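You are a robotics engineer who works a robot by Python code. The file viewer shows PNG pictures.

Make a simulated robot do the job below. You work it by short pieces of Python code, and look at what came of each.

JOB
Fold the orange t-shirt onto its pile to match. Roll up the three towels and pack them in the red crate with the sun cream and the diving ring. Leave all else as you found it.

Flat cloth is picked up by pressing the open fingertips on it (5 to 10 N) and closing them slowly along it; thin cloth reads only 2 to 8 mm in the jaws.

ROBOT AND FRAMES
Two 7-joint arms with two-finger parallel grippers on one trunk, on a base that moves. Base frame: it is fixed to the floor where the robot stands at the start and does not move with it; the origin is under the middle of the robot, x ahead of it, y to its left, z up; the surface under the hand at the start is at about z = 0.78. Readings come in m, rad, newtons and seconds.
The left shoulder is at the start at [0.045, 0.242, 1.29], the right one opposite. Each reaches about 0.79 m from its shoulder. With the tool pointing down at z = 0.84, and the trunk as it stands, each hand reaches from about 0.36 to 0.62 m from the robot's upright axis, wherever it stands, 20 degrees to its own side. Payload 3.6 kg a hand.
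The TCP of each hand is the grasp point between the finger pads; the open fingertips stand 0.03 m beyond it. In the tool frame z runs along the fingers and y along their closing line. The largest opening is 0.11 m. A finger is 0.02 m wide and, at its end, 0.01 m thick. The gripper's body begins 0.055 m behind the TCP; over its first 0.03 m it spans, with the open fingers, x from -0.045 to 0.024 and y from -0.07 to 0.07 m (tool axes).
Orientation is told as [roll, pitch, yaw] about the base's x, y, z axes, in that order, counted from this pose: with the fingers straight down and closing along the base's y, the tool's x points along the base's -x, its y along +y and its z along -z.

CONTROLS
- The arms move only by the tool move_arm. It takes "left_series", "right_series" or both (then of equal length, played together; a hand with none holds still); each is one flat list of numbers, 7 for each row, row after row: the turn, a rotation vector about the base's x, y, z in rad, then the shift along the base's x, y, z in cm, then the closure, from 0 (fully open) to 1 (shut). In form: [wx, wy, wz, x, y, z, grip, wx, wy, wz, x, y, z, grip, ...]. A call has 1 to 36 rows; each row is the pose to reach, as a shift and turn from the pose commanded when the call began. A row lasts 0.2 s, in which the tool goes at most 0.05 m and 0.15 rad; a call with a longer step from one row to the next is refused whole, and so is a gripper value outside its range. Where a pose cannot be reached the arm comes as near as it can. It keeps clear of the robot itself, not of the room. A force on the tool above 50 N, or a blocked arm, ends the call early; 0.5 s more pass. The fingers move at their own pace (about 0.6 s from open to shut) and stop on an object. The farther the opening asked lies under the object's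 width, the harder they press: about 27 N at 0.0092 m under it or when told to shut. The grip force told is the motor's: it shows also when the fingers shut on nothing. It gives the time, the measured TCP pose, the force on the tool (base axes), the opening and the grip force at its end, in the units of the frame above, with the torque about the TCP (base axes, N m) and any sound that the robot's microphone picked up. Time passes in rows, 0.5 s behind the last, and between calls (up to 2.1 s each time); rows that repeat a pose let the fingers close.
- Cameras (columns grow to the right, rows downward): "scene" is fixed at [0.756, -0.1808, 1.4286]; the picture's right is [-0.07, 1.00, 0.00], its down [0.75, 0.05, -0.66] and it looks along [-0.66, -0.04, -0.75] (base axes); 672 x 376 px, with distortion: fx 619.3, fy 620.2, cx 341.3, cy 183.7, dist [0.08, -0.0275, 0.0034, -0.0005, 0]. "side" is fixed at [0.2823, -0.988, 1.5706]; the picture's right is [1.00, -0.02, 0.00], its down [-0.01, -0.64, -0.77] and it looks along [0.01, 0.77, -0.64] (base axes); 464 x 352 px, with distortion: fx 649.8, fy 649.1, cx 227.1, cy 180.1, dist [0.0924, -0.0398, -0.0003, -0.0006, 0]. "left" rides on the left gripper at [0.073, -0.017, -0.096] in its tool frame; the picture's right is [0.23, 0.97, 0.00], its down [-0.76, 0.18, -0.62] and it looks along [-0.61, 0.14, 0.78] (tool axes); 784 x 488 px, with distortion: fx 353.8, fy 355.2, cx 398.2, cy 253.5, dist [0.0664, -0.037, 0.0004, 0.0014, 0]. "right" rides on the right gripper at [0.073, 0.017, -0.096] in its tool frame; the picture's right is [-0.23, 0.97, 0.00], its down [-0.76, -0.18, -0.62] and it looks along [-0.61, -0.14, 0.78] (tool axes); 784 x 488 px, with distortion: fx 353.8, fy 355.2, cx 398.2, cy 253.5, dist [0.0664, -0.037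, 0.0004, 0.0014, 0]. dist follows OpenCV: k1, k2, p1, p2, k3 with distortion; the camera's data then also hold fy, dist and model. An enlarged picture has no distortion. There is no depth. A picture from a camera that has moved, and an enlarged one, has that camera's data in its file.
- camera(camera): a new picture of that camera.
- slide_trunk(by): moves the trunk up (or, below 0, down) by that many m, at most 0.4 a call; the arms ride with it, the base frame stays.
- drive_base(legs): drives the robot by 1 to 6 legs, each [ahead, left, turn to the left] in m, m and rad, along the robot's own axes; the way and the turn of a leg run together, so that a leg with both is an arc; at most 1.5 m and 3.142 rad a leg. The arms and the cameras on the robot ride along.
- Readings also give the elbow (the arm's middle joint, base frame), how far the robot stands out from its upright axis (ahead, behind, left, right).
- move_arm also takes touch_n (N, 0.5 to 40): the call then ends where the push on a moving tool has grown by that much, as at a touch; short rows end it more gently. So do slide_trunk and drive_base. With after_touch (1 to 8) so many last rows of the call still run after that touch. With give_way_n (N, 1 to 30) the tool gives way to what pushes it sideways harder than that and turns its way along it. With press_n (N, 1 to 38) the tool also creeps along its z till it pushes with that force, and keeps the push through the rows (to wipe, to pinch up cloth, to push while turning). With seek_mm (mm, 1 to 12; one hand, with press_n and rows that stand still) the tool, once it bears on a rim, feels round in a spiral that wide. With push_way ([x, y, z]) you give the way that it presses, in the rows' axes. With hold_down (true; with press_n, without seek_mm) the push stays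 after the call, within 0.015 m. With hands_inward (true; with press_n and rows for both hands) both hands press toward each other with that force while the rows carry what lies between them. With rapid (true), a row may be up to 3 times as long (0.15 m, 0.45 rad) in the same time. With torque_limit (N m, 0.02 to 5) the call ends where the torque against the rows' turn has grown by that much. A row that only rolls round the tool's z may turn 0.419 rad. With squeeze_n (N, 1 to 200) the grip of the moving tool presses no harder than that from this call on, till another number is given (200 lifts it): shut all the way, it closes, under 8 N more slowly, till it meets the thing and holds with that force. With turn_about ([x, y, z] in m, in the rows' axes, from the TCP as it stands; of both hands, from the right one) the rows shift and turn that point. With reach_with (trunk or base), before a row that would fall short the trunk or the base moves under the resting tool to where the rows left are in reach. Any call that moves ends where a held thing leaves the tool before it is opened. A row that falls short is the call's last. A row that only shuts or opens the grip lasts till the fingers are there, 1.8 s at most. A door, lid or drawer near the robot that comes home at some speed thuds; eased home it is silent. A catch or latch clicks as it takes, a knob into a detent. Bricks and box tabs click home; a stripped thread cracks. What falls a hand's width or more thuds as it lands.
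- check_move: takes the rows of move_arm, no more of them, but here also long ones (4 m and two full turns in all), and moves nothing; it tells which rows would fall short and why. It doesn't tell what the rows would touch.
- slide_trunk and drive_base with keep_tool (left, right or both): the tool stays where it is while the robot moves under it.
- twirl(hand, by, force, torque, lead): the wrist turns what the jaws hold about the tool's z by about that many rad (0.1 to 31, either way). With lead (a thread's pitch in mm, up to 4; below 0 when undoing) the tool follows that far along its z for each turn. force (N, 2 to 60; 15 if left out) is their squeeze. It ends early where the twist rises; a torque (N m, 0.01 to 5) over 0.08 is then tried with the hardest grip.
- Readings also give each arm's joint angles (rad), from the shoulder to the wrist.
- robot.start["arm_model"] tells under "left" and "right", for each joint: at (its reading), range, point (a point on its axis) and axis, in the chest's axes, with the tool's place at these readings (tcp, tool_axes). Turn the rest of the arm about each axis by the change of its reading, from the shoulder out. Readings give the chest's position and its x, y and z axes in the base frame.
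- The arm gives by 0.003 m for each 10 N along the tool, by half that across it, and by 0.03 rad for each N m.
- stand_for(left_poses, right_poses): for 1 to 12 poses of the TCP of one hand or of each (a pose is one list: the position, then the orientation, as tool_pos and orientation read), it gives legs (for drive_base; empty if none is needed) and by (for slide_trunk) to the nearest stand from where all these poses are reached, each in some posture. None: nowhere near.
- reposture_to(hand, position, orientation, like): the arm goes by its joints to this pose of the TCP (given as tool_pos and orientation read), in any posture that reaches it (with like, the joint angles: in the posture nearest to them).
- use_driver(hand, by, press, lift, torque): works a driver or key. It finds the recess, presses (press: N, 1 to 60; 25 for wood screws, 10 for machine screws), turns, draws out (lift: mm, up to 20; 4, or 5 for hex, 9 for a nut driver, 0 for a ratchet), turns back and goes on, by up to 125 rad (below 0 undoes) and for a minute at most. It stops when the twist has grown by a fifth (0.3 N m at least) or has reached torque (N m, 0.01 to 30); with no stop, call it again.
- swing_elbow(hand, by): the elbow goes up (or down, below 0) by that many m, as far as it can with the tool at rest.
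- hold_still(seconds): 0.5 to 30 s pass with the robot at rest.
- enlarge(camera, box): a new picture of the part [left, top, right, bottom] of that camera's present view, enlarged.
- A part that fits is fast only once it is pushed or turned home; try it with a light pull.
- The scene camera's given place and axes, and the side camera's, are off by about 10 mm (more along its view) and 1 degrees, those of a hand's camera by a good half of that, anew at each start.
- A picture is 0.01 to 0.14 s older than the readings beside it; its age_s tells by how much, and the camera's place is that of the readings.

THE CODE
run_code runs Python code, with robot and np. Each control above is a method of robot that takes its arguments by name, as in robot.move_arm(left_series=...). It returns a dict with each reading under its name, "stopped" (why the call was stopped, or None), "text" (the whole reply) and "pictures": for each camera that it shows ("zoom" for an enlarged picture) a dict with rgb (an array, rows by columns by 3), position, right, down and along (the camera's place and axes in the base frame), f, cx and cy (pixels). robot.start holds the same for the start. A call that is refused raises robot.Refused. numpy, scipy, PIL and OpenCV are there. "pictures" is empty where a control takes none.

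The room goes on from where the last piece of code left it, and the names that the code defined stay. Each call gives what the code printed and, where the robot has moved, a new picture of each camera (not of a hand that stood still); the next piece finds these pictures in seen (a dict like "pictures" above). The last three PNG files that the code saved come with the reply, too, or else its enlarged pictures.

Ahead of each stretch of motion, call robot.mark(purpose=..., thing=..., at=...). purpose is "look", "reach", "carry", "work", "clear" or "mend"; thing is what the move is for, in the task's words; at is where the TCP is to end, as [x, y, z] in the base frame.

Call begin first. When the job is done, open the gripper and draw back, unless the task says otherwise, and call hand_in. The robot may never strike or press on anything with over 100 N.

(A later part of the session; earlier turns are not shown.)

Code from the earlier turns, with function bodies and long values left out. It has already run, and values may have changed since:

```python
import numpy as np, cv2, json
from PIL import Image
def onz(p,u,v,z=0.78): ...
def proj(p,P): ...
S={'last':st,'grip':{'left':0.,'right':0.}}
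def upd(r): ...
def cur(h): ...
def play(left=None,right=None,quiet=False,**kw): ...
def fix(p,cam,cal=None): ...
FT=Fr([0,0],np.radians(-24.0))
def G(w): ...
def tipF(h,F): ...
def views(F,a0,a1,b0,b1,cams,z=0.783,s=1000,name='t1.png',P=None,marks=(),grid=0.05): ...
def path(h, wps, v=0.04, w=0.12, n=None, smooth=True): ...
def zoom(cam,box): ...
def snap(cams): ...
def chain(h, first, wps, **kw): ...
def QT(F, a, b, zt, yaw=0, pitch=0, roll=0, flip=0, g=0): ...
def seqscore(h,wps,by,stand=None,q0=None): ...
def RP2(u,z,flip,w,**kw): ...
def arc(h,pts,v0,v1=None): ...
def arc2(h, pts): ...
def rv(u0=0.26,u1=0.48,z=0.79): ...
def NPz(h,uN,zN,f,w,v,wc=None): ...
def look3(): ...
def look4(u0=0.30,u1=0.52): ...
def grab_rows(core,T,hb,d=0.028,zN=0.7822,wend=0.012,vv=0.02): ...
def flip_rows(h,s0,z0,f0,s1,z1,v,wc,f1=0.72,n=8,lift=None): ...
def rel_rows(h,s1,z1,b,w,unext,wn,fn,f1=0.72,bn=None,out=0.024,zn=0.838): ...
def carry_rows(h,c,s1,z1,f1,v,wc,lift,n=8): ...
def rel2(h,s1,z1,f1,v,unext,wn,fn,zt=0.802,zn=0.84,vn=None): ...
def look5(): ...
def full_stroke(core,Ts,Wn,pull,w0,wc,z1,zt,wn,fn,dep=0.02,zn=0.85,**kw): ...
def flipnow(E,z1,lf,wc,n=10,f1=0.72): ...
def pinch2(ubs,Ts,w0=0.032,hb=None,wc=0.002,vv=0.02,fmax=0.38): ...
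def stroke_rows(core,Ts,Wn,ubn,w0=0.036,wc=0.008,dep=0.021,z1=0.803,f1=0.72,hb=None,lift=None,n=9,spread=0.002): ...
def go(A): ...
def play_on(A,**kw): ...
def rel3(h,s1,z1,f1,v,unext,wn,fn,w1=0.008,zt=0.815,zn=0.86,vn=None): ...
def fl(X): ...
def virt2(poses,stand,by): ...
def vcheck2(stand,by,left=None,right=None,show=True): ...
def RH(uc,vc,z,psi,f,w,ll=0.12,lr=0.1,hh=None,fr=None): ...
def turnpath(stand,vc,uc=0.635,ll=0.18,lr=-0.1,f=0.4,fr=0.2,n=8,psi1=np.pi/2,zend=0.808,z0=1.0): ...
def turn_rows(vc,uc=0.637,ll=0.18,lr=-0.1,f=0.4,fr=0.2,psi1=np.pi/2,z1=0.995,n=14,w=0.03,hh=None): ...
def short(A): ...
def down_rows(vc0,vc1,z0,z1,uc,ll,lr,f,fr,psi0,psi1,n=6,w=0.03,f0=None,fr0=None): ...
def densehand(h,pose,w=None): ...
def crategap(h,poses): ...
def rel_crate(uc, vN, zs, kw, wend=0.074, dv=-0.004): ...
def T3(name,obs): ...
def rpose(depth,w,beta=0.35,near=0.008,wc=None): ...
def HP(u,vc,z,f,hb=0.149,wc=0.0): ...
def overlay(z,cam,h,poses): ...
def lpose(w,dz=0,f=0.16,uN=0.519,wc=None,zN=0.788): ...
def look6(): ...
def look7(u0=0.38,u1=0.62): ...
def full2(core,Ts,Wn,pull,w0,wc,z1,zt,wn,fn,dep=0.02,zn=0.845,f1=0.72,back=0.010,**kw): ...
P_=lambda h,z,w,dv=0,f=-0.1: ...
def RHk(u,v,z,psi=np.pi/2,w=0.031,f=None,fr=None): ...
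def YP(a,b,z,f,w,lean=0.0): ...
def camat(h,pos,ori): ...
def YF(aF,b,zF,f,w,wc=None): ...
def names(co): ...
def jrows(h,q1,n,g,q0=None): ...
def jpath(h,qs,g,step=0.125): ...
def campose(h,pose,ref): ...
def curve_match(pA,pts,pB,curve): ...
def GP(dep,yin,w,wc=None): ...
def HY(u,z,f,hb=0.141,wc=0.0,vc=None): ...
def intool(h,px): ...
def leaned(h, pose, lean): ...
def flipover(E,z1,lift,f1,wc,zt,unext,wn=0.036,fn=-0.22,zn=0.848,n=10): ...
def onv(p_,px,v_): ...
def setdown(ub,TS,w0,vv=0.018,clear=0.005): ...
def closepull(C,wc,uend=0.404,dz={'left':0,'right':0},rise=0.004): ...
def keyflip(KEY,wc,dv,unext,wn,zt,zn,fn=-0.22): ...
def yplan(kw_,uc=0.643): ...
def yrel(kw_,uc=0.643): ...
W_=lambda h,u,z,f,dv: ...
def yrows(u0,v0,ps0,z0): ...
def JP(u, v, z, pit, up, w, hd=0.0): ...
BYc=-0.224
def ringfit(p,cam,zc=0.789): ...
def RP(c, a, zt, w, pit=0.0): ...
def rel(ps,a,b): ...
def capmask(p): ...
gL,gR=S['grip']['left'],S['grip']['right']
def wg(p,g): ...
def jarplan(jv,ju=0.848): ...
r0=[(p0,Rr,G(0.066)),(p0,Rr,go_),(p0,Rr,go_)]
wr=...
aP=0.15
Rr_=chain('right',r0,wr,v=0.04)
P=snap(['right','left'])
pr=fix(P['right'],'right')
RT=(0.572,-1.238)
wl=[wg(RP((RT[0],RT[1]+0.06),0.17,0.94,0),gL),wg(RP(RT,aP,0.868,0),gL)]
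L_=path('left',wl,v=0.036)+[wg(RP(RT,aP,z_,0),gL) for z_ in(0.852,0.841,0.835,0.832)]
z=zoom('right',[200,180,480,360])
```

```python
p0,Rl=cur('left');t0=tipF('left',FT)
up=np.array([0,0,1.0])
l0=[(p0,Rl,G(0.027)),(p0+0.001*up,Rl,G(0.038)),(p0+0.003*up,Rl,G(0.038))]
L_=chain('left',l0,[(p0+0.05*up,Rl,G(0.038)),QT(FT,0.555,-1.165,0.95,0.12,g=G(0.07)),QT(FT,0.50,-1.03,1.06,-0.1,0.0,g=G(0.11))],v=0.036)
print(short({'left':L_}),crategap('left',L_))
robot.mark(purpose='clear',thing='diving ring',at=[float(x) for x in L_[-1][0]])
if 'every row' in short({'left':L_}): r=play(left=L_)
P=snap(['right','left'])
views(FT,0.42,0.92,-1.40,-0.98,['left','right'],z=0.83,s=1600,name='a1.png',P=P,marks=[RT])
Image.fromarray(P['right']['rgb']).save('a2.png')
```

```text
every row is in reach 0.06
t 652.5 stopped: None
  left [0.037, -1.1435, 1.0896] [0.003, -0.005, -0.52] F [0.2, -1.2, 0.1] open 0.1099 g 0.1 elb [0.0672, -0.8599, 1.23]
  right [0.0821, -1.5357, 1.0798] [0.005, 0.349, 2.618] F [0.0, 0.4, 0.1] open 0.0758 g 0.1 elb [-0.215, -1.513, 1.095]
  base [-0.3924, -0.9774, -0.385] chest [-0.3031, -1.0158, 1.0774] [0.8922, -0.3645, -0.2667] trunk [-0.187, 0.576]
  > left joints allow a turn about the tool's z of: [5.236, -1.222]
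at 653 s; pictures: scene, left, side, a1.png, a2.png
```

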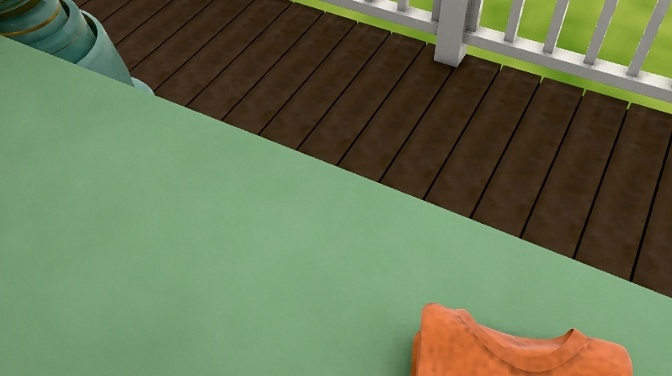

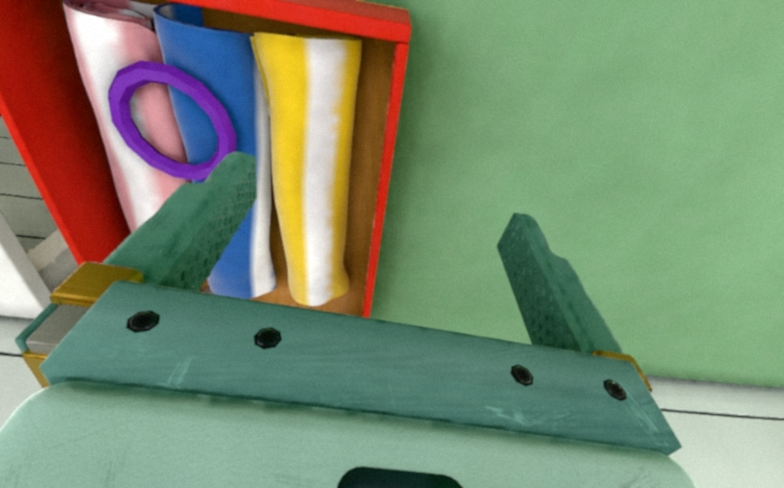

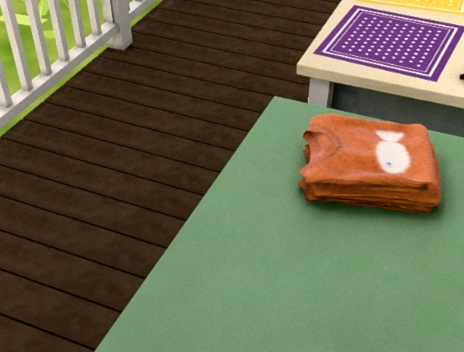

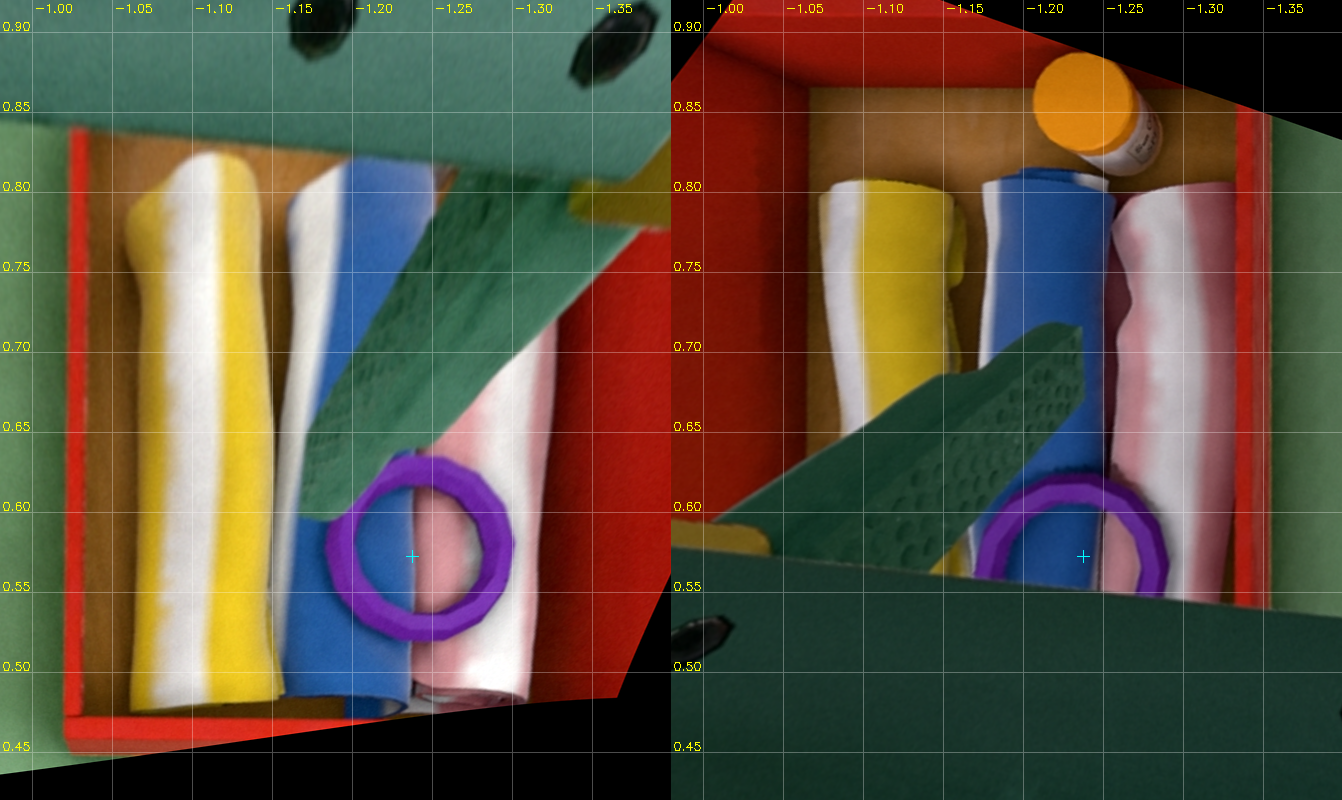

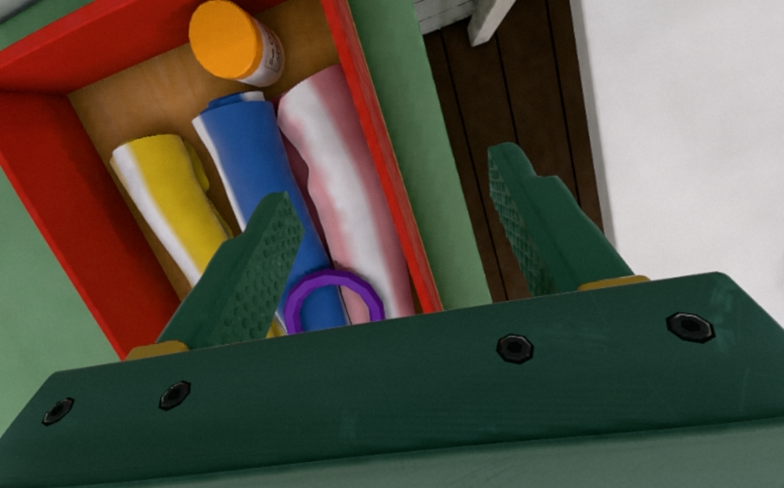

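```python
b=zoom('left',[50,0,420,310])
upd(robot.hold_still(seconds=4))
a=zoom('left',[50,0,420,310]);s=zoom('side',[280,100,460,225])
d=np.abs(cv2.GaussianBlur(a['rgb'].astype(float),(0,0),2)-cv2.GaussianBlur(b['rgb'].astype(float),(0,0),2)).max(2)
print('changed px',(d>30).sum(),'of',d.size)
Image.fromarray(np.hstack([b['rgb'],a['rgb']])).save('a1.png');Image.fromarray(s['rgb']).save('a2.png')
P=snap(['left','right']);pl,pr=fix(P['left'],'left'),fix(P['right'],'right')
print('ring far rim height:');X=FT.w(0.572+0.05,-1.238,0.838);print(proj(pl,X),proj(pr,X))
print(tipF('left',FT).round(3),tipF('right',FT).round(3),S['last']['left_opening'],S['last']['right_opening'])
```

```text
changed px 8557 of 382592
ring far rim height:
[184.4448859  172.01397255] [319.30932297 274.47963992]
[ 0.499 -1.03   1.059] [ 0.71  -1.371  1.052] 0.1099 0.0758
at 657 s; pictures: scene, side, a1.png, a2.png
```

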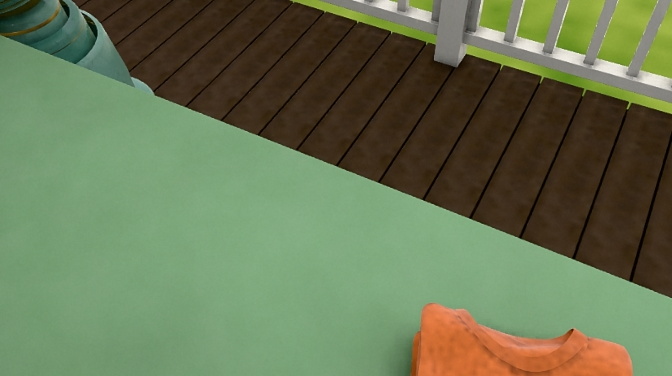

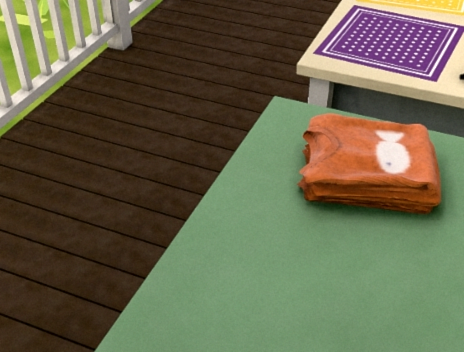

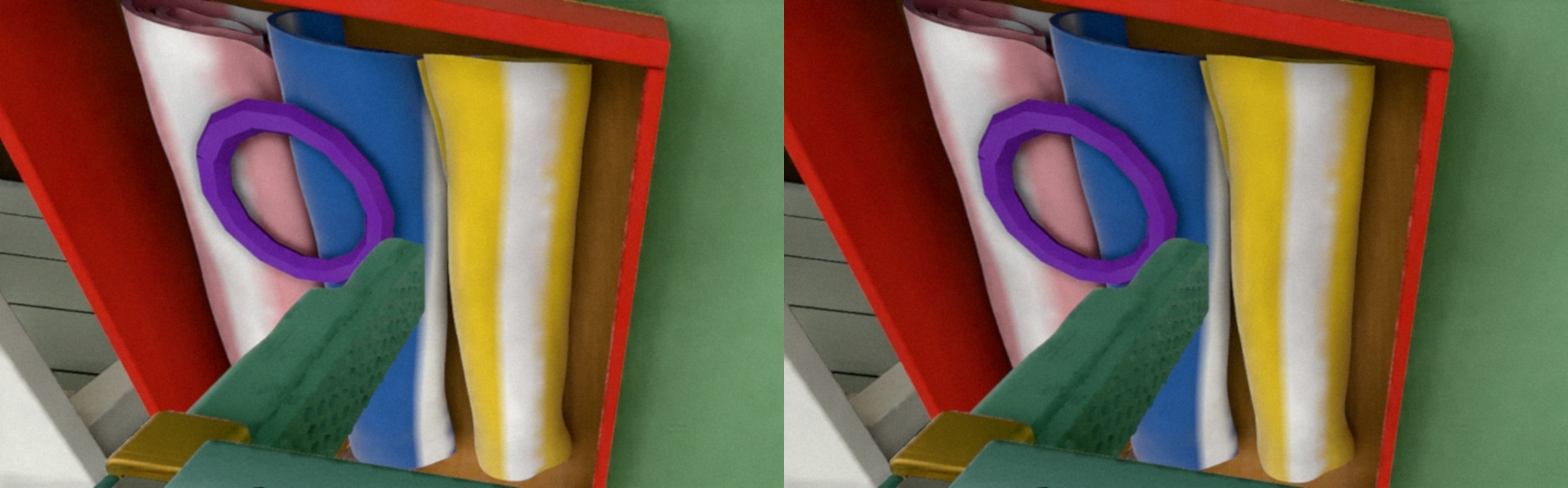

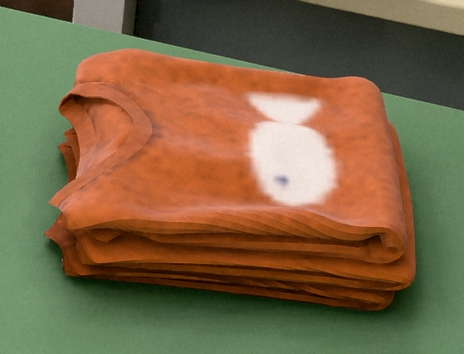

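Request:
hand_in()

```text
Handed in.
```

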